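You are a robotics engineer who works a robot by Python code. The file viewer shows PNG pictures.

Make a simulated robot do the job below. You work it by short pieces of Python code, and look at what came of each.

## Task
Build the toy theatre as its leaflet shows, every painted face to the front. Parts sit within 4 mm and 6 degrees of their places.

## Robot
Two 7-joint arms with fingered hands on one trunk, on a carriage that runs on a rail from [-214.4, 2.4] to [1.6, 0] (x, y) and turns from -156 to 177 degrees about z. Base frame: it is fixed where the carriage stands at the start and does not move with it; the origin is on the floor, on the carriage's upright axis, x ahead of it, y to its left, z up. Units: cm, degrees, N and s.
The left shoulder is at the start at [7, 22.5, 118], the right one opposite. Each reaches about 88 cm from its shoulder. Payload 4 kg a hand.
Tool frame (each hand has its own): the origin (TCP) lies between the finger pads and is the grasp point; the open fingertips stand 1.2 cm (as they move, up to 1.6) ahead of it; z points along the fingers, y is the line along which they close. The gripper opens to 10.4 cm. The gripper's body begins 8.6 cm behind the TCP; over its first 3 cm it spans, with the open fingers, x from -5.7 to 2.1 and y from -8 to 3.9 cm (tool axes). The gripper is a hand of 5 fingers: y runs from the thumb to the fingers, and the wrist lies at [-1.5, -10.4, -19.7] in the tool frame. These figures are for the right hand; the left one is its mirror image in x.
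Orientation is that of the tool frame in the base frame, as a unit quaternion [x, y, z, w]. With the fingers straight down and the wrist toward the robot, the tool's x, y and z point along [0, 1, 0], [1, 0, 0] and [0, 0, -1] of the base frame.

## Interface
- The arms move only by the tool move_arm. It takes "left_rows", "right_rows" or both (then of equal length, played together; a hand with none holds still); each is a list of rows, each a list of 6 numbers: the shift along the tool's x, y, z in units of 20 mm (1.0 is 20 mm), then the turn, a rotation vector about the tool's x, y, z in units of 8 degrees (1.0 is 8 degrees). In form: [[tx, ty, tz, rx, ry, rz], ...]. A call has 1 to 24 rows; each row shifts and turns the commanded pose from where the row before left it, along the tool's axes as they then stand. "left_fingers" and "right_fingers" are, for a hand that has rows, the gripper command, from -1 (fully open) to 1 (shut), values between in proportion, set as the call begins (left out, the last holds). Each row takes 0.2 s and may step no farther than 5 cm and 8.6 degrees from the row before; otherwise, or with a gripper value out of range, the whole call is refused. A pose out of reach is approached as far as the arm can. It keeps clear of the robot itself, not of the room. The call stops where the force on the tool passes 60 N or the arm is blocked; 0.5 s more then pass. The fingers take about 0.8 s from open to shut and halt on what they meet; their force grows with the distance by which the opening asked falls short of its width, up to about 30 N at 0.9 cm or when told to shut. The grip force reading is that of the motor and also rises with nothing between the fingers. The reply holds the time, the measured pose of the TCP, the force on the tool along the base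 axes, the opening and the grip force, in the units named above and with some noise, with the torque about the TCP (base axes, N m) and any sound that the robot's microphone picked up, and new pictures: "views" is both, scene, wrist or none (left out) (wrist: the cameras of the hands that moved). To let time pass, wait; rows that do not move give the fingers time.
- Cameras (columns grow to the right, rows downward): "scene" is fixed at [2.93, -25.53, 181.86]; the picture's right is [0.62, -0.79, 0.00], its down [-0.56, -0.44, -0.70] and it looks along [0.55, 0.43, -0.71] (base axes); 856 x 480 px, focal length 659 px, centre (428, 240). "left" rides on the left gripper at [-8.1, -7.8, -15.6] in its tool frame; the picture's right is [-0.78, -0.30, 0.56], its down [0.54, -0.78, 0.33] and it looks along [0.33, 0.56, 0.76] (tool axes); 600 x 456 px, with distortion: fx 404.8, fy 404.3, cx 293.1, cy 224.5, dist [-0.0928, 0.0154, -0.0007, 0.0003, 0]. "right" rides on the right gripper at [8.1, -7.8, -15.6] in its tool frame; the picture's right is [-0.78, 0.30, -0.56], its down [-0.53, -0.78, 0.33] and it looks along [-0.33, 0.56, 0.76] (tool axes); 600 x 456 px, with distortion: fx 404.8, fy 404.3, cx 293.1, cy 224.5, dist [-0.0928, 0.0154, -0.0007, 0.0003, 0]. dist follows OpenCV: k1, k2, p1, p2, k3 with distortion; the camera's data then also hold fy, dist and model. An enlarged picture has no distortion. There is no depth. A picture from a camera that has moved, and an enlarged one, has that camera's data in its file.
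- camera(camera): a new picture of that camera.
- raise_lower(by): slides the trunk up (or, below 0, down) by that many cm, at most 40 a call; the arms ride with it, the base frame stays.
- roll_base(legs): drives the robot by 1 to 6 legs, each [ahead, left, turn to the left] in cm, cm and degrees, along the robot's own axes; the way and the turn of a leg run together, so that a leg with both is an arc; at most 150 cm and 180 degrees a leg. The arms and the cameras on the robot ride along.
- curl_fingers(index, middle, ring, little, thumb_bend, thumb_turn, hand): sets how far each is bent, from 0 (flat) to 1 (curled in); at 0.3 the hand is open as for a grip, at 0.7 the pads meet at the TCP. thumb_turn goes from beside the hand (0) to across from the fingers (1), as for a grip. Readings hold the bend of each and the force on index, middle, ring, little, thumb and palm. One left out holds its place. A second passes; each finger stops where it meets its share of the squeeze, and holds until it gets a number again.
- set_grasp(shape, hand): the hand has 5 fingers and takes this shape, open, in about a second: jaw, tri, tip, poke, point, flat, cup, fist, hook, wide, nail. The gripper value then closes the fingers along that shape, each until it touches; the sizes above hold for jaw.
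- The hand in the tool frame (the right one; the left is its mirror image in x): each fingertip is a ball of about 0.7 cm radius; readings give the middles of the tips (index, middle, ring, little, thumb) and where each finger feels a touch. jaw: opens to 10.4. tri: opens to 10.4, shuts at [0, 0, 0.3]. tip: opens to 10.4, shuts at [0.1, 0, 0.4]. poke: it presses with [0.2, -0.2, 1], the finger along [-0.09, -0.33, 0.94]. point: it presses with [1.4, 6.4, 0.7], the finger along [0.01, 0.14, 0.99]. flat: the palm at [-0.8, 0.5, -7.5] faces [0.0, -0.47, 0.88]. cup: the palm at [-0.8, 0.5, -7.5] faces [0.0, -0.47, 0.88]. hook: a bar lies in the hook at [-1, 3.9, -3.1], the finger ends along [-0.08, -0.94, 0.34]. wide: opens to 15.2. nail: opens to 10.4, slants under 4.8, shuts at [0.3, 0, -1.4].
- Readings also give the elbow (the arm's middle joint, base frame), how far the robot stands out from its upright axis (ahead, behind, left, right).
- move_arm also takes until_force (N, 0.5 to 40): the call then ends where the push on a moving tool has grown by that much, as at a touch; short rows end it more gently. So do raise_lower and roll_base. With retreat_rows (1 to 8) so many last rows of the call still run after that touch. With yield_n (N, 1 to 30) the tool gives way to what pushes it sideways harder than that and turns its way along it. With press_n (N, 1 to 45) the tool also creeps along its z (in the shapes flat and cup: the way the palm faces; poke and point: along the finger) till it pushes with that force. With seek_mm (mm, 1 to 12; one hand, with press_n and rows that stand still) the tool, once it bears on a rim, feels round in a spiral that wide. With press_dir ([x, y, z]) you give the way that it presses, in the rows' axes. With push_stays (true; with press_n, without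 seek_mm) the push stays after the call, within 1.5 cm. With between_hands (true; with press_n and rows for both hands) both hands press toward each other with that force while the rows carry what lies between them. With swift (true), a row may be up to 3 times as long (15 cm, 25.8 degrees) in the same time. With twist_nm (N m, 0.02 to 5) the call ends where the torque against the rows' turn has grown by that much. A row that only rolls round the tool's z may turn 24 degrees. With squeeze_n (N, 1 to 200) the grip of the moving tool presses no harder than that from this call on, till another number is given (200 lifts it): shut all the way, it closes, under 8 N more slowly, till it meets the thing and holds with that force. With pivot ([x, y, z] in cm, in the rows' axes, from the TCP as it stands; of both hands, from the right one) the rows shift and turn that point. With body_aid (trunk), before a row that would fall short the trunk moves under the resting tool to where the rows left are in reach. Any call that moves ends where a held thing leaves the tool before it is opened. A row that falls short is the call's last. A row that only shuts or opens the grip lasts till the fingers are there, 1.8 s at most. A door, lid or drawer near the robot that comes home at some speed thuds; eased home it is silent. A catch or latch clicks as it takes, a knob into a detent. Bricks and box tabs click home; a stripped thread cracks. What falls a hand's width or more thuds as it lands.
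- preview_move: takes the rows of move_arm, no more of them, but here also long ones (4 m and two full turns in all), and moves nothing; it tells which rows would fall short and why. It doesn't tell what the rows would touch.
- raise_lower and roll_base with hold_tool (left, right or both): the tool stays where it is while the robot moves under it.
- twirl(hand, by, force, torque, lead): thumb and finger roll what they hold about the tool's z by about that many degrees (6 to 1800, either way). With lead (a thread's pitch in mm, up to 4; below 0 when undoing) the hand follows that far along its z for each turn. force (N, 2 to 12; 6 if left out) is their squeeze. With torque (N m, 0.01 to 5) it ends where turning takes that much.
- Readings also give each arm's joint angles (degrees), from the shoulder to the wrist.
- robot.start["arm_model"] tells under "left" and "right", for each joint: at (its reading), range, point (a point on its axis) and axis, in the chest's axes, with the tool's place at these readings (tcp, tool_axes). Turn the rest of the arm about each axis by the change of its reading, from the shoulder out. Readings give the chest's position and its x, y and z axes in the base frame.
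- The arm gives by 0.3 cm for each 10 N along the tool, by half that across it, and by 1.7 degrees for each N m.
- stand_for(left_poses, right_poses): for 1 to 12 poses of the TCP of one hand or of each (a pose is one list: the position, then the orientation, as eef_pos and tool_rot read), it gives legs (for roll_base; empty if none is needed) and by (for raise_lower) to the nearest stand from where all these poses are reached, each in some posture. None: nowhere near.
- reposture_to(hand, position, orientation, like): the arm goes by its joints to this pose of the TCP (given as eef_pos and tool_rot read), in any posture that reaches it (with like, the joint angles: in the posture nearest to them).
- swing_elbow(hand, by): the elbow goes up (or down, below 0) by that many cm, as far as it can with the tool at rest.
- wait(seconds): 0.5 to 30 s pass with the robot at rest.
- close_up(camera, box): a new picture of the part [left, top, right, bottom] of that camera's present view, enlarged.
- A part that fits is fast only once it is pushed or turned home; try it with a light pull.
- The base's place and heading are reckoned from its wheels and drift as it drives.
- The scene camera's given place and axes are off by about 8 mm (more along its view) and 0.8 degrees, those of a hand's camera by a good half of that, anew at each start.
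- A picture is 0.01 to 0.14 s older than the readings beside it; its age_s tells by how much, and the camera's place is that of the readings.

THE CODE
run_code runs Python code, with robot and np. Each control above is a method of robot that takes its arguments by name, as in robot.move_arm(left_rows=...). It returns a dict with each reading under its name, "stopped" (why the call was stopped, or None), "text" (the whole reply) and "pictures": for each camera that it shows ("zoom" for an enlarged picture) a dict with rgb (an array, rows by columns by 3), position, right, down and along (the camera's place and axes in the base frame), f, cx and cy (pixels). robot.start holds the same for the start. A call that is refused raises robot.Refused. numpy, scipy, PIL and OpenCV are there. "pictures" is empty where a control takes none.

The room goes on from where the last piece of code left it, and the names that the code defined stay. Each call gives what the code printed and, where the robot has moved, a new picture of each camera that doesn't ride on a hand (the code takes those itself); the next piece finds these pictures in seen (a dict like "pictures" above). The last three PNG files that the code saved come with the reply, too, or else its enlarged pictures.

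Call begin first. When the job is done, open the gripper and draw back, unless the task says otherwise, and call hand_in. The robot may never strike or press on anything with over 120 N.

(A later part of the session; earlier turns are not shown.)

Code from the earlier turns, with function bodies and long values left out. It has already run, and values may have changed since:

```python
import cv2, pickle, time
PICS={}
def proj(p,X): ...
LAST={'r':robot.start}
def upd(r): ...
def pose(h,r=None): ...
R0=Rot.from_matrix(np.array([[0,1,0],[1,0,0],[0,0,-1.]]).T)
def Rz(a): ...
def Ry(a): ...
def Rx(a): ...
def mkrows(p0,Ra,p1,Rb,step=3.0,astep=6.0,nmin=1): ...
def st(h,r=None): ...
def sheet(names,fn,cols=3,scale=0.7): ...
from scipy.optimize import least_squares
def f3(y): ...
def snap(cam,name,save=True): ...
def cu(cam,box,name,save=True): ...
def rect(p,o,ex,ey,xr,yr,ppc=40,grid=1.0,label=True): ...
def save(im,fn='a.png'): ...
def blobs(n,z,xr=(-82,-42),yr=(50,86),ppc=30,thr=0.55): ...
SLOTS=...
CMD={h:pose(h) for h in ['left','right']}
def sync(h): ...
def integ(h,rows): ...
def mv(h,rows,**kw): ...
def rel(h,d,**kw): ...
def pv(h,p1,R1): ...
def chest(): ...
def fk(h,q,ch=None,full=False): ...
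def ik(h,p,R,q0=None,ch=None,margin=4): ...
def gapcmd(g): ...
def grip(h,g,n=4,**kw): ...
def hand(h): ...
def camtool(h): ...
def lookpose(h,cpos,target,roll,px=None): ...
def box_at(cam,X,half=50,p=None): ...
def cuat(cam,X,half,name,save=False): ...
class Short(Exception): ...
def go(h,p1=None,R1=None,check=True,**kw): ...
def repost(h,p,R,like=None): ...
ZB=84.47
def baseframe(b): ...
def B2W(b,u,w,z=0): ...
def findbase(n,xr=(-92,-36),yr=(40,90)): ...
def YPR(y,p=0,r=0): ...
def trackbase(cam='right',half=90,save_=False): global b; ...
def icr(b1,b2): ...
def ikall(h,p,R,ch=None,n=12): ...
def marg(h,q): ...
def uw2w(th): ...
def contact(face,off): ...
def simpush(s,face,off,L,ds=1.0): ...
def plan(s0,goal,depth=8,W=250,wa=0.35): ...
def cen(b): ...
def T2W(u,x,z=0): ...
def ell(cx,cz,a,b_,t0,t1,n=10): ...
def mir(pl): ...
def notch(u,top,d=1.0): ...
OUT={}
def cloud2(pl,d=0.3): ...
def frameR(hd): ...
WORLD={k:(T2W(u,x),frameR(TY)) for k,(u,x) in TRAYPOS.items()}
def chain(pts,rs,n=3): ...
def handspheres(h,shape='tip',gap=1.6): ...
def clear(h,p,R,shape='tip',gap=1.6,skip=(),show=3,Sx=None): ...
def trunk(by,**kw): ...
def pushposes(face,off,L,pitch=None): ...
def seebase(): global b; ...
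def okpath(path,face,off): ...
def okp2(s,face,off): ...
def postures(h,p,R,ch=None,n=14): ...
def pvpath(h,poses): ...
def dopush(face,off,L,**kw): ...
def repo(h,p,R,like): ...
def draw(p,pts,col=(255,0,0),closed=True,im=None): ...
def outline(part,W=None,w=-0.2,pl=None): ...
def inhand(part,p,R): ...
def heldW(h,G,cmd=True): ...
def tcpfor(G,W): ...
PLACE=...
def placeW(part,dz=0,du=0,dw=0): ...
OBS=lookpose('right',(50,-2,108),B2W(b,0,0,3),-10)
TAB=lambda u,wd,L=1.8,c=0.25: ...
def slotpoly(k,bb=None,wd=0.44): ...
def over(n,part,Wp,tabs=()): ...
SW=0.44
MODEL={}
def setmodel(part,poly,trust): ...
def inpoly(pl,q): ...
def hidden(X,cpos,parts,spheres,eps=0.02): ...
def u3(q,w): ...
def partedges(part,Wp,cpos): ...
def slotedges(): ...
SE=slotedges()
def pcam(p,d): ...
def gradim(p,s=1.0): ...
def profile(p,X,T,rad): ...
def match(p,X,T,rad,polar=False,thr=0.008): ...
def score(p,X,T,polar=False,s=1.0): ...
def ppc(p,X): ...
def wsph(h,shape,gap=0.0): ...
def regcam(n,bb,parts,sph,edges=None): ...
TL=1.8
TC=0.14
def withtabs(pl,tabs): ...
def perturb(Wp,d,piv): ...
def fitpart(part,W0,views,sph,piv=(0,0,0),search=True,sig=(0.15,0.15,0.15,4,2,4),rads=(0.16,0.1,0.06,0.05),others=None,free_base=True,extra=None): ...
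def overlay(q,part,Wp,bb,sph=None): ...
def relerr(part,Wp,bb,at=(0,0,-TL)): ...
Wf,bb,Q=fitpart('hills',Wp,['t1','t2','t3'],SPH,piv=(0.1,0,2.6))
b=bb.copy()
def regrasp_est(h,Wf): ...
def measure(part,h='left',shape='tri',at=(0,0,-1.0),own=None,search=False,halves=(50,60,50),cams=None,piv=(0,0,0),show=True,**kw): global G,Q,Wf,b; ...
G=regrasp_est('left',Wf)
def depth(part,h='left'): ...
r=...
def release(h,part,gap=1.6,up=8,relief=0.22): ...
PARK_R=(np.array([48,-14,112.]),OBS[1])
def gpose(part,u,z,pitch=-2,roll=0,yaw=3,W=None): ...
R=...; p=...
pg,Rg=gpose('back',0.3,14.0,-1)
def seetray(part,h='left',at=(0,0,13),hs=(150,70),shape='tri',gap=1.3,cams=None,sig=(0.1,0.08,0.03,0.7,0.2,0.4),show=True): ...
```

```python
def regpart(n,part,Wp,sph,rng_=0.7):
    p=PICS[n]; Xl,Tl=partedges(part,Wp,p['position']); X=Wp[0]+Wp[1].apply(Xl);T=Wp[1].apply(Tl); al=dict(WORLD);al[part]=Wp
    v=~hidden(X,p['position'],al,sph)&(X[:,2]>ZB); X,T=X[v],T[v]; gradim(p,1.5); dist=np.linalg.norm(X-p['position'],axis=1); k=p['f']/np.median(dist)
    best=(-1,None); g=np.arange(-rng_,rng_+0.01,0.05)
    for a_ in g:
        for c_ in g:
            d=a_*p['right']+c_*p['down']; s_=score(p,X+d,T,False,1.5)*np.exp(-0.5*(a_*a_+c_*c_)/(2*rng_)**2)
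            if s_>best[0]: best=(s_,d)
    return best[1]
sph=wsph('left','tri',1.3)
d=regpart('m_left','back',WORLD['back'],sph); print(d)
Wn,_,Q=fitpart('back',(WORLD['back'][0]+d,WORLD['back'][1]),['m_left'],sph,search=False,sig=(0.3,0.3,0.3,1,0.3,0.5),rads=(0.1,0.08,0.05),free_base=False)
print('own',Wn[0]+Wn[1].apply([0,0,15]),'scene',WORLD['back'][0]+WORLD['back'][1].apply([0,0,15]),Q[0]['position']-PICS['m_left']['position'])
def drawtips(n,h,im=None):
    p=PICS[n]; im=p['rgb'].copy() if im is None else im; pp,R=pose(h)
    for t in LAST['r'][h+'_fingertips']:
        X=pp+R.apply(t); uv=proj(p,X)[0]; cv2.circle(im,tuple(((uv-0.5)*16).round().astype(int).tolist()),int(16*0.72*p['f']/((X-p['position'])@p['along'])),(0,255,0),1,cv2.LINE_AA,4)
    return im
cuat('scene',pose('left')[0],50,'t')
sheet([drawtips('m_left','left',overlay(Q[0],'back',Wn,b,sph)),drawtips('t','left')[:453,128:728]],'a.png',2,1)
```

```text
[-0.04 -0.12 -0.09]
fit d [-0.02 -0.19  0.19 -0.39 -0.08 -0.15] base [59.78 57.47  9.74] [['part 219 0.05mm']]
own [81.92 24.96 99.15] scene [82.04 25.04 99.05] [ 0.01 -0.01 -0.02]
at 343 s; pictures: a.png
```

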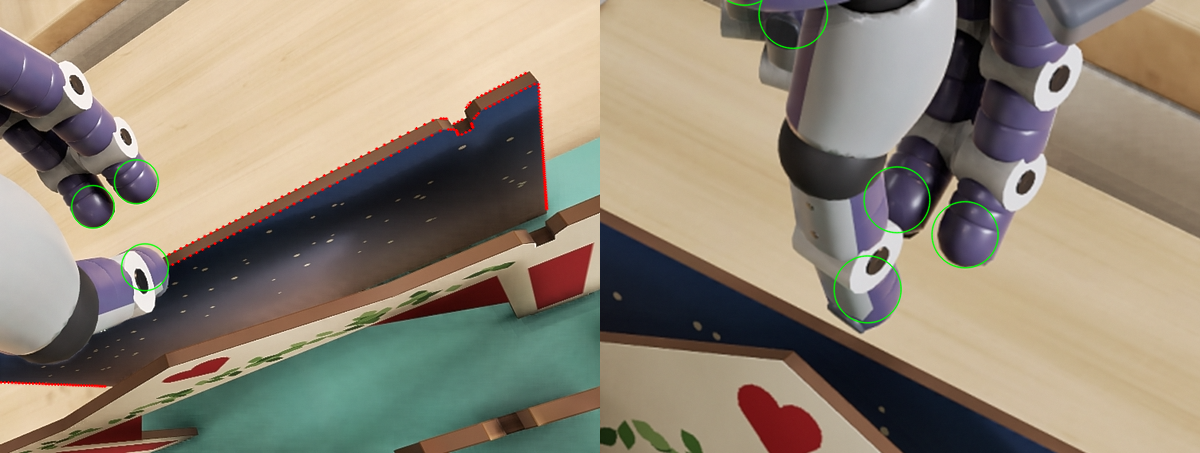

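```python
WORLD['back']=Wn
def seetray(part,h='left',at=(0,0,13),hs=(150,),shape='tri',gap=1.3,sig=(0.2,0.2,0.06,0.7,0.2,0.4),show=True):
    o,Rk=WORLD[part]; X=o+Rk.apply(at); cuat(h,X,hs[0],'m_'+h); sph=wsph(h,shape,gap)
    d=regpart('m_'+h,part,WORLD[part],sph,0.5); r_=X-PICS['m_'+h]['position']; d=d-r_*d[2]/r_[2]
    Wn,_,Q=fitpart(part,(o+d,Rk),['m_'+h],sph,search=False,sig=sig,rads=(0.1,0.08,0.05),free_base=False)
    print(part,'shift at grip',Wn[0]+Wn[1].apply(at)-X)
    save(drawtips('m_'+h,h,overlay(Q[0],part,Wn,b,sph)) if show else np.zeros((8,8,3),np.uint8))
    WORLD[part]=Wn
pg,Rg=gpose('back',0.3,14.0,-1)
go('left',pg+[0.22,0,2.5],Rg,step=1,verbose=False)
r=go('left',pg+[0.22,0,0],Rg,step=0.5,until_force=2.5); hand('left')
if not r['stopped']:
    grip('left',0.7,3); go('left',pg+[0.05,0,0],Rg,verbose=False)
    grip('left',0,6,squeeze_n=24); print(st('left')); hand('left')
    G=inhand('back',*CMD['left'])
    for i in range(3):
        rel('left',[0,0,0.9],step=0.45,until_force=12)
        if LAST['r']['stopped']: break
cuat('scene',pg+[0,0,-4],90,'a',True)
```

```text
left p=[82.08 24.71 98.64] ypr=[ 2.43 -1.3   0.13] F=[-0.2  0.  -0.3] gap=1.28 gf=0.0 J=[82, 17, -58, 34, 51, -62, 17] stop=None
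left tri gap 1.28 bend [0.65, 0.65, 0.95, 0.96, 0.65, 1.0] tips [[-0.85, 1.32, 0.38], [0.94, 1.37, 0.29], [2.5, -0.66, -5.49], [3.64, -0.82, -6.23], [-0.09, -1.41, 0.36]] ff [0.0, 0.1, 0.1, 0.0, 0.0, 0.1] gf 0.0
left p=[81.88 24.61 98.45] ypr=[ 2.43 -1.22  0.06] F=[ 0.1 -0.4  0.6] gap=0.28 gf=23.3 J=[82, 18, -58, 35, 51, -63, 17] stop=None
left tri gap 0.28 bend [0.7, 0.7, 1.0, 1.0, 0.7, 1.0] tips [[-0.7, 0.68, 0.3], [0.96, 0.73, 0.27], [2.42, -0.37, -6.57], [3.75, -0.59, -6.92], [0.1, -0.61, 0.21]] ff [10.3, 10.1, 0.0, 0.0, 20.5, 0.0] gf 23.3
left p=[81.99 24.71 99.31] ypr=[ 2.43 -1.22  0.06] F=[-0.3  0.9 -0.4] gap=0.28 gf=24.1 J=[83, 18, -61, 35, 53, -63, 18] stop=None
left p=[ 81.87  24.65 100.26] ypr=[ 2.59 -1.13 -0.03] F=[-0.2 -0.1 -0.2] gap=0.28 gf=23.7 J=[84, 18, -60, 35, 53, -64, 17] stop=None
left p=[ 81.88  24.67 101.29] ypr=[ 2.59 -1.13 -0.03] F=[0.2 0.6 0. ] gap=0.28 gf=23.5 J=[85, 17, -60, 34, 53, -64, 17] stop=None
at 353 s; pictures: scene, a.png
```

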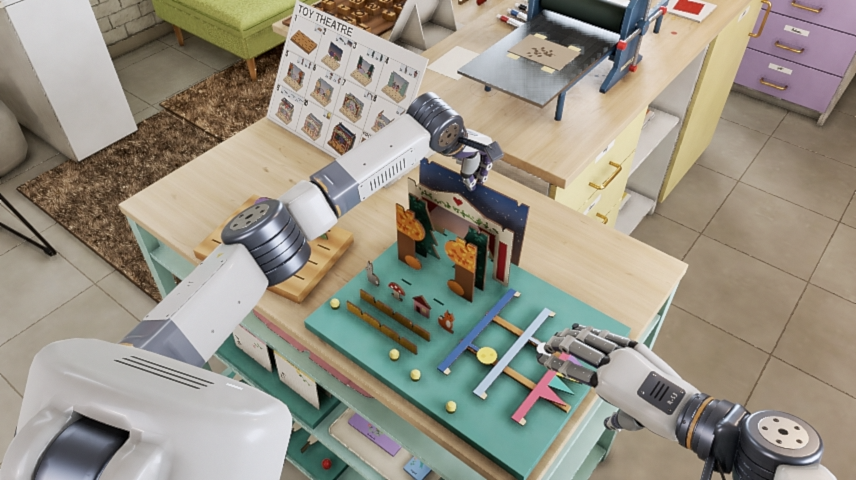

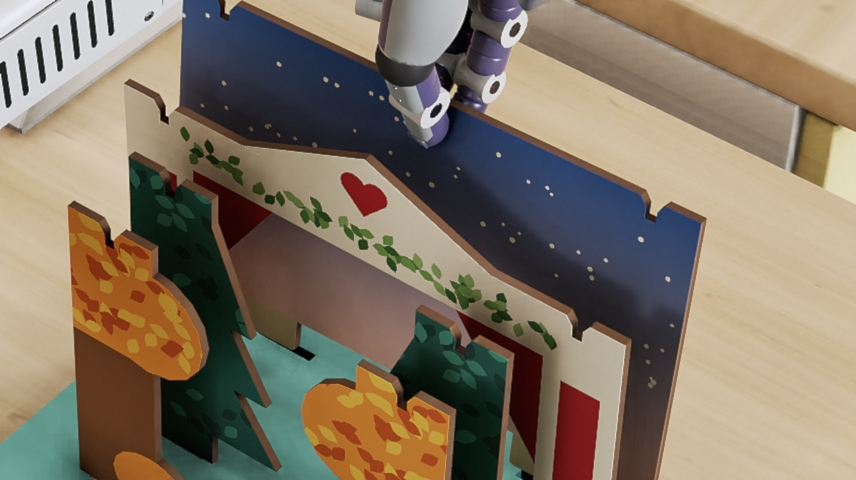

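```python
del WORLD['back']
trunk(20); hand('left')
p1,R1=tcpfor(G,placeW('back',TL+1.5,dw=0.5))
go('left',np.r_[p1[:2],CMD['left'][0][2]],R1,step=1.5,astep=2)
trunk(-12)
go('left',p1+[0,0,8],R1,step=1.0,verbose=False)
trunk(-8)
print(CMD['left'][0],p1,CMD['right'][0])
go('right',*OBS)
measure('back',own=(7,0,0),at=(3,0,1),search=True,piv=(0.3,0,14),halves=(80,70,70),sig=(0.15,0.15,0.2,3,1.5,3))
```

```text
chest [0.08, 0.05, 137.52] None
left tri gap 0.1 bend [0.71, 0.69, 1.0, 1.0, 0.7, 1.0] tips [[-0.74, 0.54, 0.27], [0.8, 0.92, 0.38], [2.47, -0.45, -6.53], [3.75, -0.59, -6.92], [0.38, -0.46, 0.21]] ff [8.0, 10.8, 0.1, 0.0, 18.7, 0.0] gf 24.2
left p=[ 67.08  58.16 121.45] ypr=[12.91 -0.91  0.14] F=[ 0.  -0.3 -1.3] gap=0.17 gf=24.0 J=[72, 58, -48, 55, 64, -67, 4] stop=None
chest [-0.01, -0.05, 126.04] None
chest [0.06, -0.03, 118.02] None
[ 67.02  58.41 102.13] [ 67.02  58.41 102.13] [ 48. -14. 112.]
right p=[ 60.93  13.32 102.08] ypr=[ 95.79 -36.57 -14.5 ] F=[-0.4 -0.3  0. ] gap=10.4 gf=0.0 J=[102, 14, -122, 74, -149, -31, -124] stop=None
fit d [-0.18 -0.08 -0.36 -4.01  0.48 -4.94] base [59.86 57.47  9.69] [['part 44 0.68mm', 'slot 241 0.04mm'], ['part 22 0.14mm'], ['part 29 0.55mm', 'slot 117 0.06mm']]
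tab err (u,w,z), rot [-0.37 -0.73  1.18] [-4.01  0.47 -4.89]
at 370 s; pictures: scene, a.png
```

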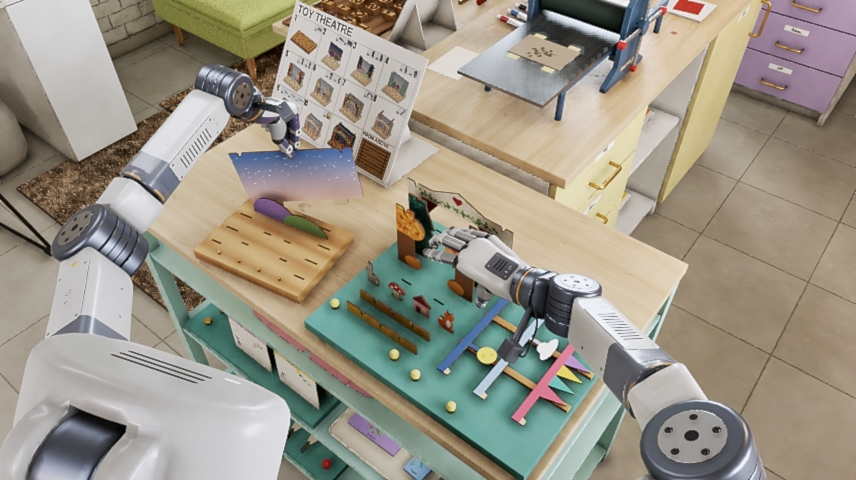

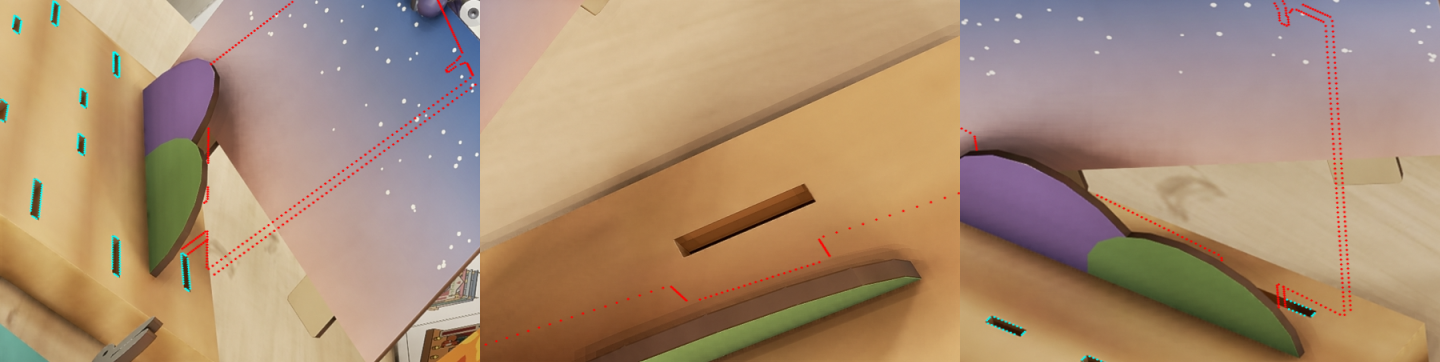

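```python
upd(robot.wait(seconds=0.5)); print(st('left')); hand('left')
snap('left','t1',False); cuat('right',CMD['left'][0]+[0,0,-6],130,'t2'); cuat('scene',CMD['left'][0]+[0,0,-6],85,'t3')
cuat('left',CMD['left'][0],90,'t4')
sheet([PICS['t1']['rgb'][:453],PICS['t2']['rgb'][:453],PICS['t3']['rgb'][:453,128:728],PICS['t4']['rgb'][:453]],'a.png',2,1)
```

```text
left p=[ 67.09  58.29 102.2 ] ypr=[12.91 -1.07  0.12] F=[ 0.7  0.2 -1. ] gap=0.01 gf=23.9 J=[73, 58, -49, 55, 64, -68, 4] stop=None
left tri gap 0.01 bend [0.72, 0.68, 1.0, 1.0, 0.71, 1.0] tips [[-0.62, 0.11, 0.19], [0.79, 0.86, 0.45], [2.47, -0.45, -6.53], [3.75, -0.59, -6.92], [0.96, -0.49, 0.08]] ff [6.5, 12.6, 0.0, 0.0, 18.7, 0.1] gf 23.9
at 370 s; pictures: scene, a.png
```

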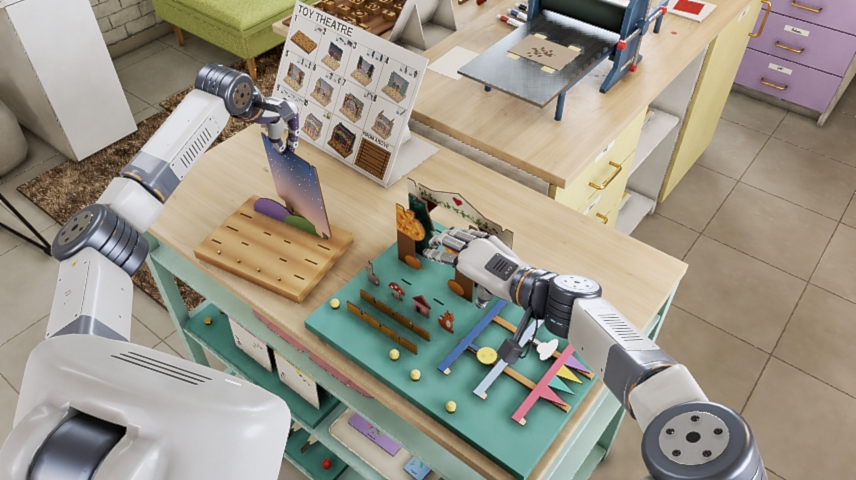

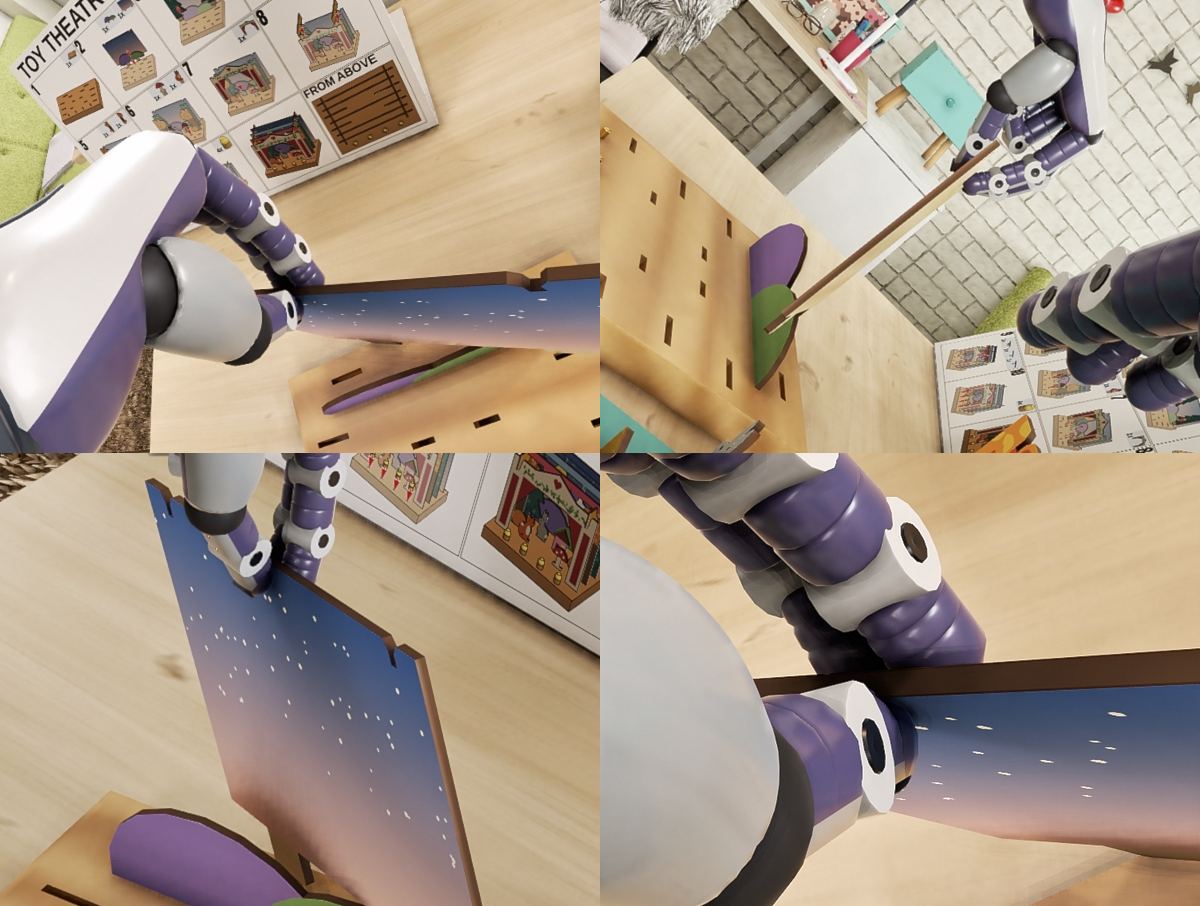

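```python
r=mv('left',mkrows(CMD['left'][0],CMD['left'][1],CMD['left'][0]+[0.5,0,5],CMD['left'][1],1.3),fingers=1,squeeze_n=9)
for i in range(10):
    r=mv('left',[[0]*6]); t=r['left_fingertips']; print(r['clock'],t[0],t[1],t[4],r['left_finger forces'],r['left_moment'])
```

```text
371.9 [-0.93, 0.57, 0.41] [0.87, 0.74, 0.39] [0.13, -0.84, 0.34] [4.6, 3.8, 0.0, 0.0, 8.3, 0.0] [-0.01, 0.01, 0.0]
372.2 [-0.93, 0.57, 0.41] [0.87, 0.74, 0.39] [0.13, -0.84, 0.34] [4.4, 3.8, 0.1, 0.1, 8.3, 0.0] [0.02, 0.0, 0.0]
372.5 [-0.93, 0.57, 0.41] [0.87, 0.74, 0.39] [0.13, -0.84, 0.34] [4.4, 3.9, 0.0, 0.0, 8.3, 0.0] [-0.01, 0.05, 0.01]
372.9 [-0.93, 0.57, 0.41] [0.87, 0.74, 0.39] [-0.09, -0.84, 0.29] [4.7, 3.8, 0.0, 0.0, 8.4, 0.0] [0.0, 0.03, 0.0]
373.3 [-0.92, 0.71, 0.39] [0.86, 0.65, 0.28] [-0.22, -0.76, 0.34] [4.9, 3.0, 0.0, 0.0, 8.1, 0.1] [0.01, 0.02, 0.03]
373.6 [-0.73, 0.71, 0.46] [0.86, 0.65, 0.28] [-0.22, -0.76, 0.34] [5.0, 3.1, 0.0, 0.0, 8.1, 0.1] [-0.01, -0.01, 0.0]
374.0 [-0.73, 0.71, 0.46] [0.92, 0.68, 0.28] [-0.01, -0.77, 0.28] [5.1, 3.1, 0.0, 0.1, 8.0, 0.1] [0.01, 0.01, 0.0]
374.3 [-0.73, 0.71, 0.46] [0.95, 0.7, 0.37] [-0.01, -0.77, 0.28] [5.1, 3.0, 0.0, 0.0, 8.2, 0.0] [0.01, 0.02, 0.0]
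374.6 [-0.73, 0.71, 0.46] [0.95, 0.7, 0.37] [-0.01, -0.77, 0.28] [5.2, 3.1, 0.0, 0.1, 8.2, 0.0] [0.0, 0.0, 0.02]
374.9 [-0.73, 0.71, 0.46] [0.95, 0.7, 0.37] [-0.01, -0.77, 0.28] [5.1, 3.1, 0.0, 0.0, 8.2, 0.1] [0.03, -0.02, 0.04]
at 375 s; pictures: scene
```

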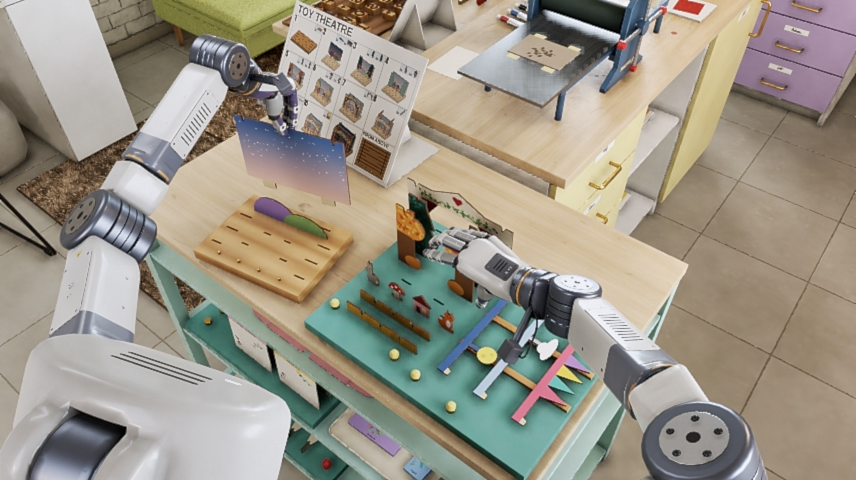

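```python
G=(Rg.inv().apply(Wn[0]-(pg+[0.05,0,0])),Rg.inv()*Wn[1])
ims=[]
for i in range(3):
    upd(robot.wait(seconds=1.5)); t=LAST['r']['left_fingertips']; print(LAST['r']['clock'],t[0],t[1],t[4],LAST['r']['left_finger forces'])
    snap('left','t',False); ims.append(draw('t',outline('back',heldW('left',G),pl=MODEL['back']['pl'])))
sheet(ims,'b.png',3,0.8)
measure('back',own=(6,0,6),at=(0,0,6),search=True,piv=(0.3,0,14),halves=(130,200,90),sig=(0.15,0.15,0.3,3,3,6))
```

```text
376.4 [-0.91, 0.74, 0.4] [0.91, 0.78, 0.36] [0.0, -0.72, 0.27] [5.0, 3.2, 0.1, 0.1, 8.2, 0.0]
377.9 [-0.99, 0.72, 0.42] [0.91, 0.78, 0.36] [0.0, -0.72, 0.27] [4.9, 3.3, 0.0, 0.1, 8.3, 0.1]
379.4 [-0.99, 0.72, 0.42] [0.91, 0.78, 0.36] [0.0, -0.72, 0.27] [4.9, 3.5, 0.1, 0.1, 8.3, 0.1]
fit d [ 0.01  0.   -0.4  -2.41 -2.84 -0.42] base [59.64 58.03  9.67] [['part 399 0.23mm', 'slot 277 0.11mm'], ['part 285 0.28mm', 'slot 151 0.17mm'], ['part 326 0.18mm']]
tab err (u,w,z), rot [1.43 0.37 6.11] [-2.4  -2.84 -0.35]
at 379 s; pictures: scene, b.png, a.png
```

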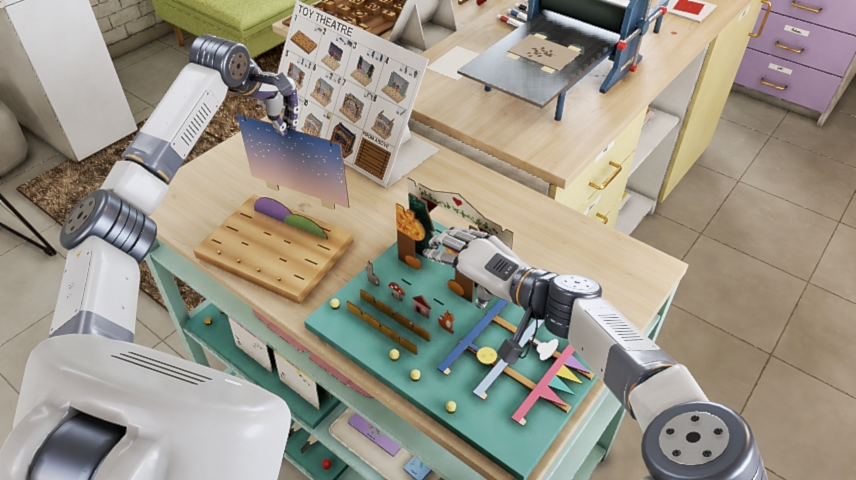

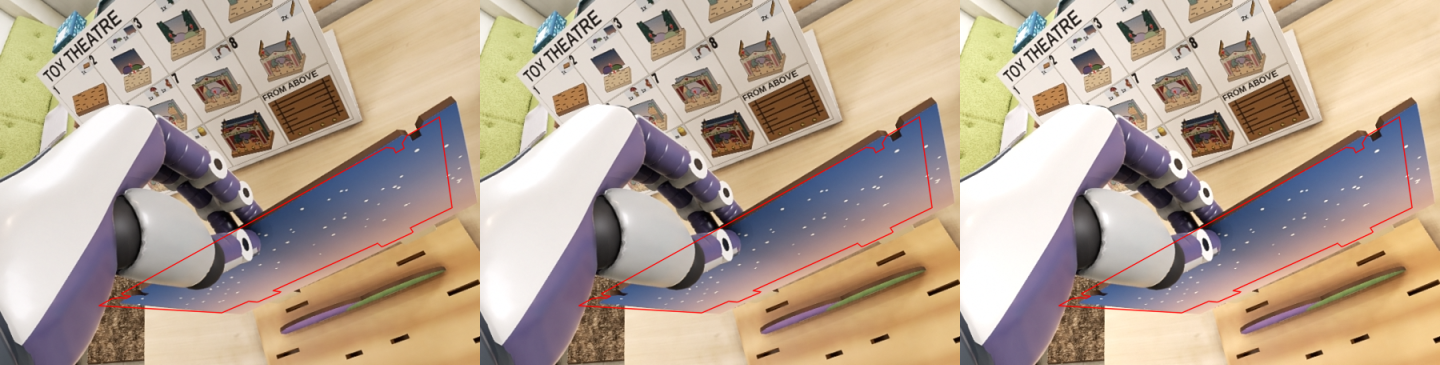

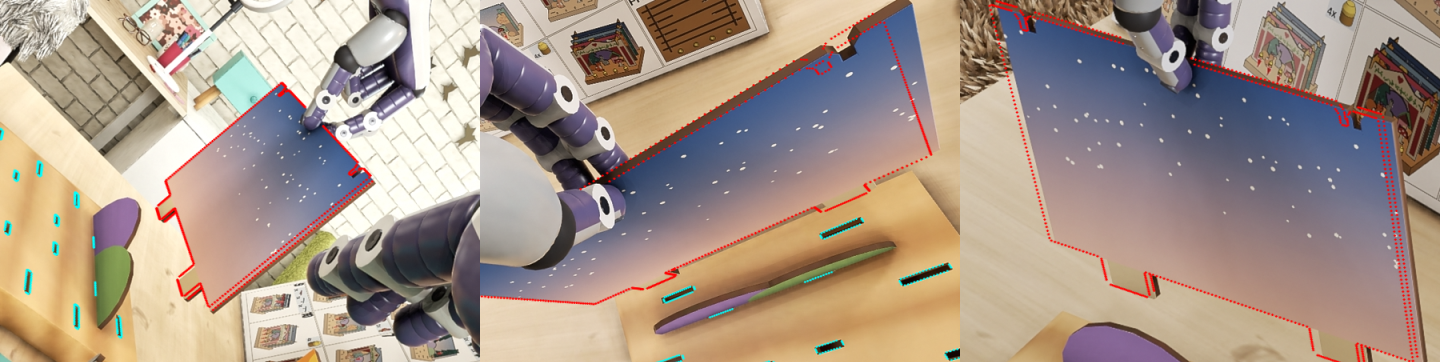

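```python
def refbase(sph=None,extra={}):
    global b
    cuat('scene',B2W(b,0,-1),72,'tb'); p=PICS['tb']; al=dict(WORLD);al.update(extra); gradim(p)
    r_=regcam('tb',b,al,sph); d=-r_[0]; rr=B2W(b,0,0)-p['position']; d=d-rr*d[2]/rr[2]; bb=np.array(b)+[d[0],d[1],0]
    for rad in (0.2,0.12,0.06):
        X=frameR(bb[2]).apply(SE[0])+B2W(bb,0,0); m_=~hidden(X,p['position'],al,sph); k=ppc(p,X[0])
        uv,nn,ok,wt=match(p,X[m_],frameR(bb[2]).apply(SE[1][m_]),max(2.5,rad*k),True); Xl=SE[0][m_]
        f=lambda x:(((proj(p,frameR(x[2]).apply(Xl)+B2W(x,0,0))-uv)*nn).sum(1)/k*wt)[ok]/0.015
        s_=least_squares(f,bb,loss='soft_l1'); bb=s_.x
    print('base',bb,ok.sum(),round(np.median(np.abs(s_.fun))*0.15,2),'mm'); b=bb
    for k in PLACE:
        if k in WORLD and np.linalg.norm(WORLD[k][0]-placeW(k)[0])<3: WORLD[k]=placeW(k)
b=np.array([59.78,57.47,9.74]); refbase()
measure('back',own=(6,0,6),at=(0,0,4),search=True,piv=(0.3,0,14),halves=(130,200,90),sig=(0.6,0.2,0.3,2,2,3))
```

```text
base [59.82 57.47  9.71] 315 0.08 mm
fit d [ 0.89 -0.04 -0.03  0.    0.19  0.69] base [59.69 57.49  9.68] [['part 488 0.15mm', 'slot 310 0.09mm'], ['part 396 0.12mm', 'slot 165 0.09mm'], ['part 483 0.15mm', 'slot 47 0.13mm']]
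tab err (u,w,z), rot [1.73 0.36 6.13] [-2.42 -2.63  0.33]
at 379 s; pictures: a.png
```

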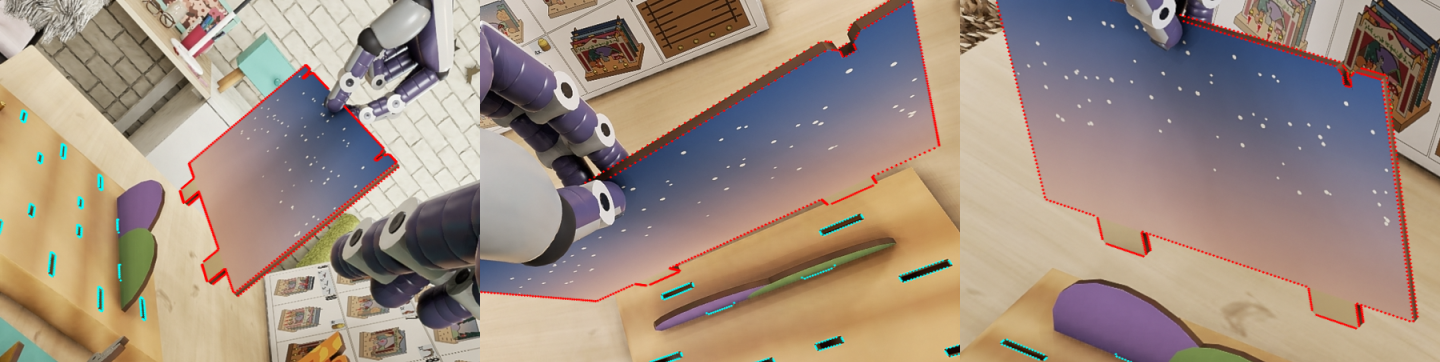

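```python
go('left',*tcpfor(G,placeW('back',TL+5.5)),step=0.4,astep=0.7,verbose=False)
go('left',*tcpfor(G,placeW('back',TL+0.6)),step=0.6,until_force=3); upd(robot.wait(seconds=1.0)); hand('left')
measure('back',own=(5,0,0),at=(3,0,1),search=True,piv=(-0.6,0,14.4),halves=(70,90,75),sig=(0.15,0.1,0.15,1.5,1,1.5))
```

```text
left p=[ 66.45  59.22 101.83] ypr=[12.34 -3.64  2.79] F=[ 0.3 -0.1 -1. ] gap=0.01 gf=8.7 J=[70, 60, -47, 60, 62, -65, 5] stop=None
left tri gap 0.01 bend [0.69, 0.7, 1.0, 1.0, 0.7, 1.0] tips [[-0.79, 0.65, 0.44], [0.91, 0.75, 0.42], [2.47, -0.45, -6.53], [3.75, -0.59, -6.92], [-0.17, -0.63, 0.33]] ff [5.0, 3.2, 0.0, 0.0, 8.2, 0.0] gf 8.8
fit d [-0.04 -0.01  0.08  0.82  1.34  3.83] base [59.67 57.53  9.6 ] [['part 215 0.15mm', 'slot 207 0.04mm'], ['part 86 0.04mm', 'slot 47 0.13mm'], ['part 274 0.12mm', 'slot 198 0.09mm']]
tab err (u,w,z), rot [-0.4   0.26  0.67] [0.82 1.34 3.9 ]
at 385 s; pictures: scene, a.png
```

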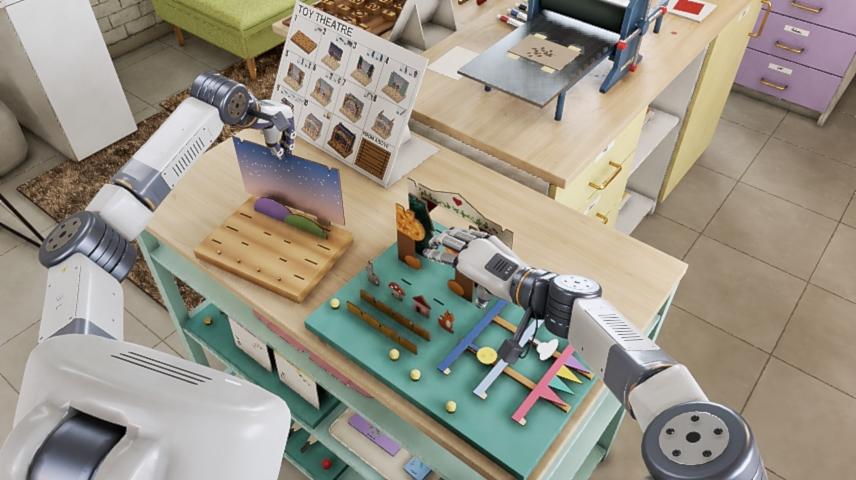

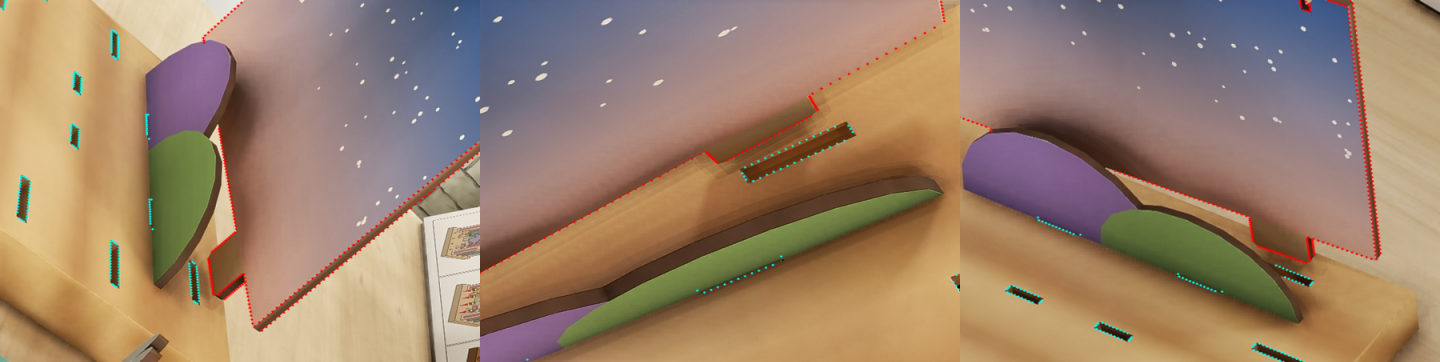

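```python
def mb(show=False,search=True): measure('back',own=(2,0,0),at=(2,0,1),search=search,piv=(-0.6,0,14.4),halves=(70,130,80),sig=(0.1,0.08,0.1,1.0,0.8,1.5),show=show)
for i in range(3):
    go('left',*tcpfor(G,placeW('back',TL+0.4)),step=0.3,astep=1.0,verbose=False); t=LAST['r']['left_fingertips']; print(LAST['r']['clock'],t[0],t[1],t[4],LAST['r']['left_finger forces'])
    mb(i==2)
```

```text
386.0 [-0.82, 0.68, 0.44] [0.91, 0.75, 0.42] [-0.17, -0.63, 0.33] [5.0, 3.4, 0.0, 0.0, 8.3, 0.0]
fit d [-0.06 -0.    0.02 -0.51 -0.4  -0.38] base [59.62 57.46  9.63] [['part 196 0.15mm', 'slot 213 0.12mm'], ['part 197 0.08mm', 'slot 77 0.23mm'], ['part 298 0.12mm', 'slot 202 0.11mm']]
tab err (u,w,z), rot [-0.01 -0.09  0.43] [-0.51 -0.4  -0.41]
386.5 [-0.82, 0.68, 0.44] [0.91, 0.75, 0.42] [-0.17, -0.63, 0.33] [5.1, 3.3, 0.0, 0.0, 8.3, 0.0]
fit d [ 0.08 -0.06  0.09 -0.08 -0.21 -0.12] base [59.66 57.58  9.6 ] [['part 201 0.15mm', 'slot 223 0.09mm'], ['part 201 0.08mm', 'slot 70 0.15mm'], ['part 304 0.16mm', 'slot 201 0.09mm']]
tab err (u,w,z), rot [ 0.25 -0.14  0.49] [-0.08 -0.21 -0.08]
387.9 [-0.82, 0.68, 0.44] [0.91, 0.75, 0.42] [-0.17, -0.63, 0.33] [4.8, 3.1, 0.0, 0.1, 7.9, 0.0]
fit d [-0.06 -0.   -0.11 -0.08 -0.18 -1.06] base [59.69 57.52  9.63] [['part 192 0.15mm', 'slot 211 0.03mm'], ['part 193 0.15mm', 'slot 72 0.13mm'], ['part 301 0.12mm', 'slot 202 0.10mm']]
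tab err (u,w,z), rot [-0.07 -0.06  0.29] [-0.08 -0.18 -1.09]
at 388 s; pictures: scene, a.png
```

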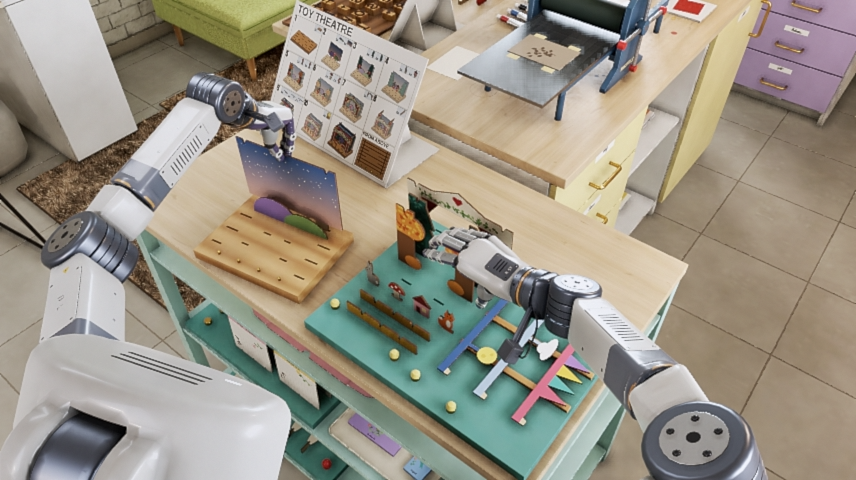

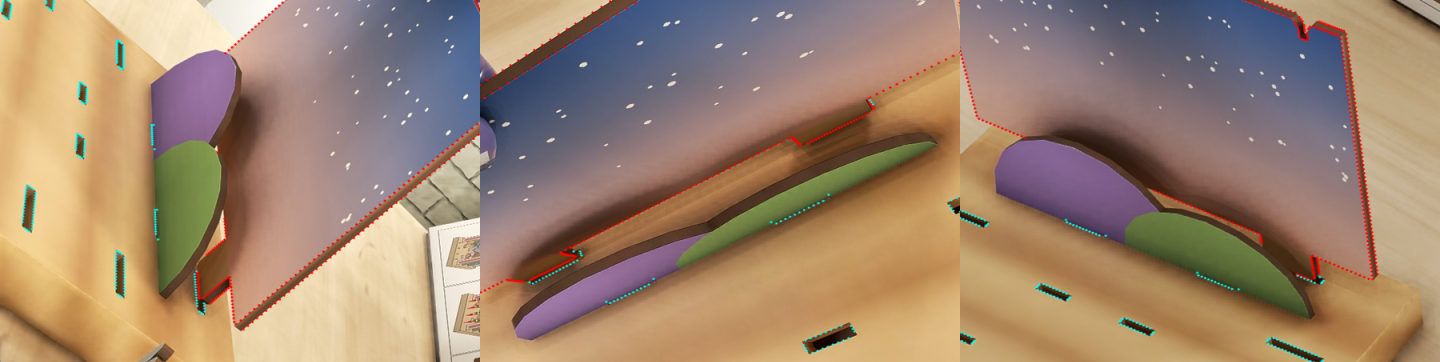

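```python
FILLED={'hillL','hillR'}
def slotedges():
    Pt=[];Tn=[]
    for k,(u,w,L) in SLOTS.items():
        if k in FILLED: continue
        for s_ in np.arange(-L/2+0.15,L/2-0.1,0.2): Pt+=[(u+s_,w-SW/2,0),(u+s_,w+SW/2,0)];Tn+=[(1,0,0),(-1,0,0)]
        for s_ in (-0.1,0,0.1): Pt+=[(u+L/2,w+s_,0),(u-L/2,w+s_,0)];Tn+=[(0,1,0),(0,-1,0)]
    return np.array(Pt,float),np.array(Tn,float)
SE=slotedges()
def edgestats(q,part,Wp,sph):
    Xl,Tl=partedges(part,Wp,q['position']); X=Wp[0]+Wp[1].apply(Xl); al=dict(WORLD);al[part]=Wp; k=~hidden(X,q['position'],al,sph)&(X[:,2]>ZB)
    Xl,Tl,X=Xl[k],Tl[k],X[k]; uv,nn,ok,wt=match(q,X,Wp[1].apply(Tl),max(2.5,0.08*ppc(q,X[0])))
    Nl=np.c_[Tl[:,2],0*Tl[:,1],-Tl[:,0]]; sens=((proj(q,X+0.1*Wp[1].apply(Nl))-proj(q,X))*nn).sum(1)/0.1; e=((uv-proj(q,X))*nn).sum(1)/sens
    keys=[(round(x[1],1),tuple(np.round(n_[[0,2]],1)),round(float(x@n_),1)) for x,n_ in zip(Xl,Nl)]
    for kk in sorted(set(keys)):
        m=np.array([z==kk for z in keys])&ok
        if m.sum()>=6: print('  face',kk[0],'n',[float(z) for z in kk[1]],'d',kk[2],'out by %.2f mm'%(10*np.median(e[m])),m.sum())
sph=wsph('left','tri'); refbase(sph,{'back':Wf})
Wf,bb,Q=fitpart('back',Wf,['m_right','m_left','m_scene'],sph,piv=(0,0,0),search=False,free_base=False); print(relerr('back',Wf,bb))
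for q in Q:
    print(q['cam'],q['position']-PICS['m_'+q['cam']]['position']); edgestats(q,'back',Wf,sph)
for q in Q:
    X=frameR(b[2]).apply(SE[0])+B2W(b,0,0); m_=~hidden(X,q['position'],{**WORLD,'back':Wf},sph); X=X[m_];T=frameR(b[2]).apply(SE[1][m_]); uv,nn,ok,wt=match(q,X,T,3,True); Nw=np.c_[T[:,1],-T[:,0],T[:,2]]
    sens=((proj(q,X+0.1*Nw)-proj(q,X))*nn).sum(1)/0.1; e=((uv-proj(q,X))*nn).sum(1)/sens
    print(q['cam'],[(t,round(10*np.median(e[ok&(np.abs(SE[1][m_]-t).sum(1)==0)]),2)) for t in [(1,0,0),(-1,0,0),(0,1,0),(0,-1,0)]])
save(np.zeros((8,8,3),np.uint8))
```

```text
base [59.82 57.46  9.7 ] 285 0.07 mm
fit d [ 0.02  0.14 -0.01  0.07 -0.06 -0.02] base [59.82 57.46  9.71] [['part 142 0.24mm', 'slot 171 0.05mm'], ['part 196 0.10mm', 'slot 50 0.12mm'], ['part 306 0.12mm', 'slot 180 0.09mm']]
(array([-0.11, -0.03,  0.27]), array([-0.02, -0.24, -1.2 ]))
right [ 0.54 -0.7  -0.06]
  face -0.2 n [-1.0, -0.0] d -5.5 out by -0.09 mm 7
  face -0.2 n [-1.0, -0.0] d 12.1 out by -0.38 mm 17
  face -0.2 n [0.0, -1.0] d 0.0 out by 0.04 mm 28
  face -0.2 n [0.0, -1.0] d 1.8 out by -0.47 mm 22
  face -0.2 n [1.0, -0.0] d 8.5 out by -0.12 mm 7
  face 0.2 n [1.0, -0.0] d 12.1 out by -0.29 mm 49
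left [ 0.12 -0.17 -0.03]
  face -0.2 n [-1.0, -0.0] d -5.5 out by 0.03 mm 13
  face -0.2 n [-1.0, -0.0] d 8.5 out by 0.09 mm 13
  face -0.2 n [0.0, -1.0] d 0.0 out by 0.24 mm 62
  face -0.2 n [0.0, -1.0] d 1.8 out by -0.85 mm 44
  face -0.2 n [0.0, 1.0] d 15.0 out by 0.12 mm 18
  face -0.2 n [1.0, -0.0] d -5.5 out by -0.13 mm 13
  face -0.2 n [1.0, -0.0] d 8.5 out by 0.00 mm 13
  face 0.2 n [0.0, 1.0] d 15.0 out by -0.14 mm 16
scene [-0.01  0.05 -0.03]
  face -0.2 n [-1.0, -0.0] d -5.5 out by -0.20 mm 7
  face -0.2 n [-1.0, -0.0] d 12.1 out by 0.01 mm 30
  face -0.2 n [0.0, -1.0] d 0.0 out by 0.06 mm 54
  face -0.2 n [0.0, -1.0] d 1.8 out by -0.72 mm 11
  face -0.2 n [0.0, 1.0] d 15.0 out by 0.13 mm 21
  face -0.2 n [1.0, -0.0] d 8.5 out by 0.26 mm 13
  face -0.2 n [1.0, -0.0] d 12.1 out by 0.48 mm 60
  face 0.2 n [0.0, 1.0] d 15.0 out by -0.24 mm 18
  face 0.2 n [1.0, -0.0] d 8.5 out by -0.05 mm 9
  face 0.2 n [1.0, -0.0] d 12.1 out by -0.07 mm 60
right [((1, 0, 0), np.float64(0.02)), ((-1, 0, 0), np.float64(0.0)), ((0, 1, 0), np.float64(0.06)), ((0, -1, 0), np.float64(-0.95))]
left [((1, 0, 0), np.float64(0.02)), ((-1, 0, 0), np.float64(0.01)), ((0, 1, 0), np.float64(0.3)), ((0, -1, 0), np.float64(-0.1))]
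scene [((1, 0, 0), np.float64(-0.1)), ((-1, 0, 0), np.float64(-0.12)), ((0, 1, 0), np.float64(-0.2)), ((0, -1, 0), np.float64(0.03))]
at 388 s; pictures: a.png
```

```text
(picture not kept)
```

```python
TLV=1.73
def withtabs(pl,tabs):
    pl=[tuple(q) for q in pl]
    if cv2.contourArea(np.array(pl,np.float32),True)<0: pl=pl[::-1]
    out=[]
    for a_,b_ in zip(pl,pl[1:]+pl[:1]):
        out.append(a_)
        if abs(a_[1])<1e-6 and abs(b_[1])<1e-6:
            for u,wd in sorted(tabs):
                if a_[0]<u<b_[0]: out+=TAB(u,wd,TLV,TC)
    return out
setmodel('back',withtabs(OUT['back'],[(-7,3.0),(7,3.0)]),lambda u,z:True)
setmodel('pros',withtabs(OUT['pros'],[(-10.35,2.4),(10.35,2.4)]),lambda u,z:abs(u)>8.5)
for k,sg in (('firL',1),('firR',-1),('treeL',1),('treeR',-1)):
    setmodel(k,withtabs(OUT[k],[(0,3.0)]),lambda u,z,sg=sg:(u*sg<2.0 and (z<0.01 or z>13.9 or u*sg<0)) or z<0)
import inspect
def fitpart(part,W0,views,sph,piv=(0,0,0),search=True,sig=(0.15,0.15,0.15,4,2,4),rads=(0.16,0.1,0.06,0.05),others=None,free_base=False,wfun=None,verbose=True):
    piv=np.array(piv,float); others={k:v for k,v in (WORLD if others is None else others).items() if k!=part}
    allp=dict(others); allp[part]=W0
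    V=[]
    for n in views:
        r_=regcam(n,b,allp,sph) if len(SE[0]) and PICS[n]['cam']!='scene' else None
        V.append(dict(p=PICS[n],d=np.r_[r_[0] if r_ else np.zeros(3),0,0,0]))
    d=np.zeros(6); bb=np.array(b,float)
    def vis(v,Wp):
        q=pcam(v['p'],v['d']); Xl,Tl=partedges(part,Wp,q['position']); X=Wp[0]+Wp[1].apply(Xl)
        al=dict(others); al[part]=Wp
        k=~hidden(X,q['position'],al,sph)&(X[:,2]>ZB+0.03); return q,Xl[k],Tl[k],al
    if search:
        for v in V: gradim(v['p'],2.5);gradim(v['p'],1.0)
        E=[vis(v,W0) for v in V]
        def tot(dd,s):
            Wp=perturb(W0,dd,piv); return sum(score(q,Wp[0]+Wp[1].apply(Xl),Wp[1].apply(Tl),False,s) for q,Xl,Tl,_ in E if len(Xl))
        from scipy.optimize import differential_evolution as de
        sg=np.array(sig); res=de(lambda dd:-tot(dd,2.5)*np.exp(-0.02*((dd/sg)**2).sum()),[(-2.2*s_,2.2*s_) for s_ in sg],popsize=16,maxiter=70,tol=0.003,seed=1,polish=False); d=res.x
    for rad in rads:
        Wp=perturb(W0,d,piv); ob=[]
        for v in V:
            gradim(v['p']); q,Xl,Tl,al=vis(v,Wp); k=ppc(q,Wp[0]); o_={}
            if len(Xl):
                uv,nn,ok,wt=match(q,Wp[0]+Wp[1].apply(Xl),Wp[1].apply(Tl),max(2.5,rad*k))
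                wt=wt*(np.where(Xl[:,2]>3,0.4,1.0) if wfun is None else wfun(Xl)); o_['part']=(Xl[ok],uv[ok],nn[ok],wt[ok])
            if len(SE[0]):
                X=frameR(bb[2]).apply(SE[0])+B2W(bb,0,0); m_=~hidden(X,q['position'],al,sph)
                if m_.sum():
                    uv,nn,ok,wt=match(q,X[m_],frameR(bb[2]).apply(SE[1][m_]),max(2.5,rad*k),True); o_['slot']=(SE[0][m_][ok],uv[ok],nn[ok],wt[ok])
            o_['k']=k; ob.append(o_)
        def f(x,rep=False):
            Wp=perturb(W0,x[:6],piv); bx=np.array(b)+x[6:9]; out=[];info=[]
            for i,(v,o_) in enumerate(zip(V,ob)):
                dv=x[9+6*i:15+6*i]; q=pcam(v['p'],dv); inf=[v['p']['cam'][0]]
                for key,(oo,RR) in (('part',Wp),('slot',(B2W(bx,0,0),frameR(bx[2])))):
                    if key in o_ and len(o_[key][0]):
                        Xl,uv,nn,wt=o_[key]; e=((proj(q,oo+RR.apply(Xl))-uv)*nn).sum(1)/o_['k']; z=e/0.015; out.append(z/(1+z*z)**0.25*wt*0.4); inf.append(f"{len(e)}:{np.median(np.abs(e))*10:.2f}")
                out.append(dv/(np.array([.04,.04,.04,.015,.015,.015]) if v['p']['cam']=='scene' else np.array([.1,.1,.1,.15,.15,.15]))); info.append(' '.join(inf))
            out.append(x[:6]/np.array(sig)); out.append(x[6:9]/np.array([.2,.2,.5])*(1 if free_base else 100))
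            return info if rep else np.concatenate(out)
        x0=np.r_[d,bb-np.array(b),np.concatenate([v['d'] for v in V])]
        s_=least_squares(f,x0,max_nfev=15); d=s_.x[:6]; bb=np.array(b)+s_.x[6:9]
        for i,v in enumerate(V): v['d']=s_.x[9+6*i:15+6*i]
    Wp=perturb(W0,d,piv)
    if verbose: print('fit d',d,f(s_.x,True))
    return Wp,bb,[pcam(v['p'],v['d']) for v in V]
def tabs2(part,u): print('   tabs',relerr(part,Wf,b,(-u,0,-TL))[0]+[u,0,0],relerr(part,Wf,b,(u,0,-TL))[0]-[u,0,0])
mb(); tabs2('back',7)
go('left',*tcpfor(G,placeW('back',TL+0.2)),step=0.3,astep=0.6,verbose=False)
mb(); tabs2('back',7)
```

```text
fit d [ 0.03  0.15 -0.04  0.05  0.06  0.07] ['r 198:0.08 192:0.03', 'l 192:0.09 49:0.09', 's 305:0.18 179:0.09']
tab err (u,w,z), rot [-0.12 -0.01  0.24] [-0.03 -0.11 -1.1 ]
   tabs [-0.12  0.12  0.23] [-0.12 -0.15  0.26]
fit d [-0.01 -0.02  0.06 -0.12 -0.12 -0.09] ['r 199:0.13 178:0.05', 'l 190:0.12 58:0.32', 's 303:0.37 179:0.09']
tab err (u,w,z), rot [ 0.02 -0.06  0.26] [-0.12 -0.12 -0.09]
   tabs [ 0.02 -0.05  0.25] [ 0.02 -0.07  0.28]
at 389 s; pictures: scene, a.png
```

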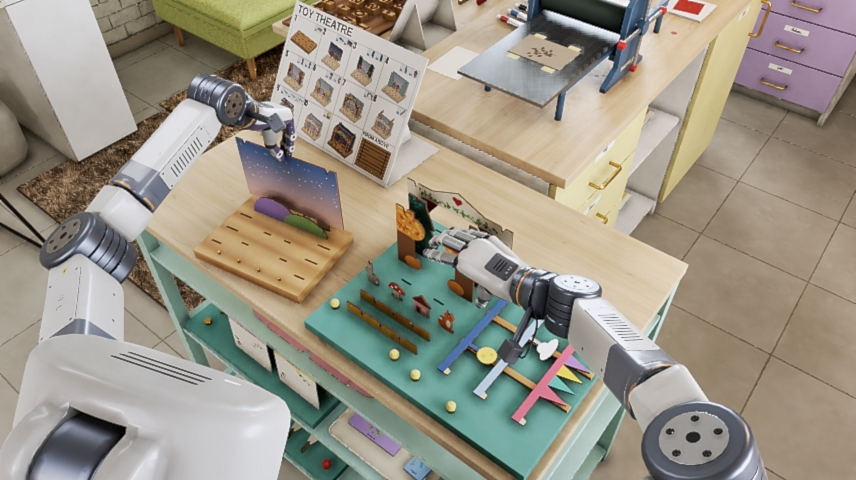

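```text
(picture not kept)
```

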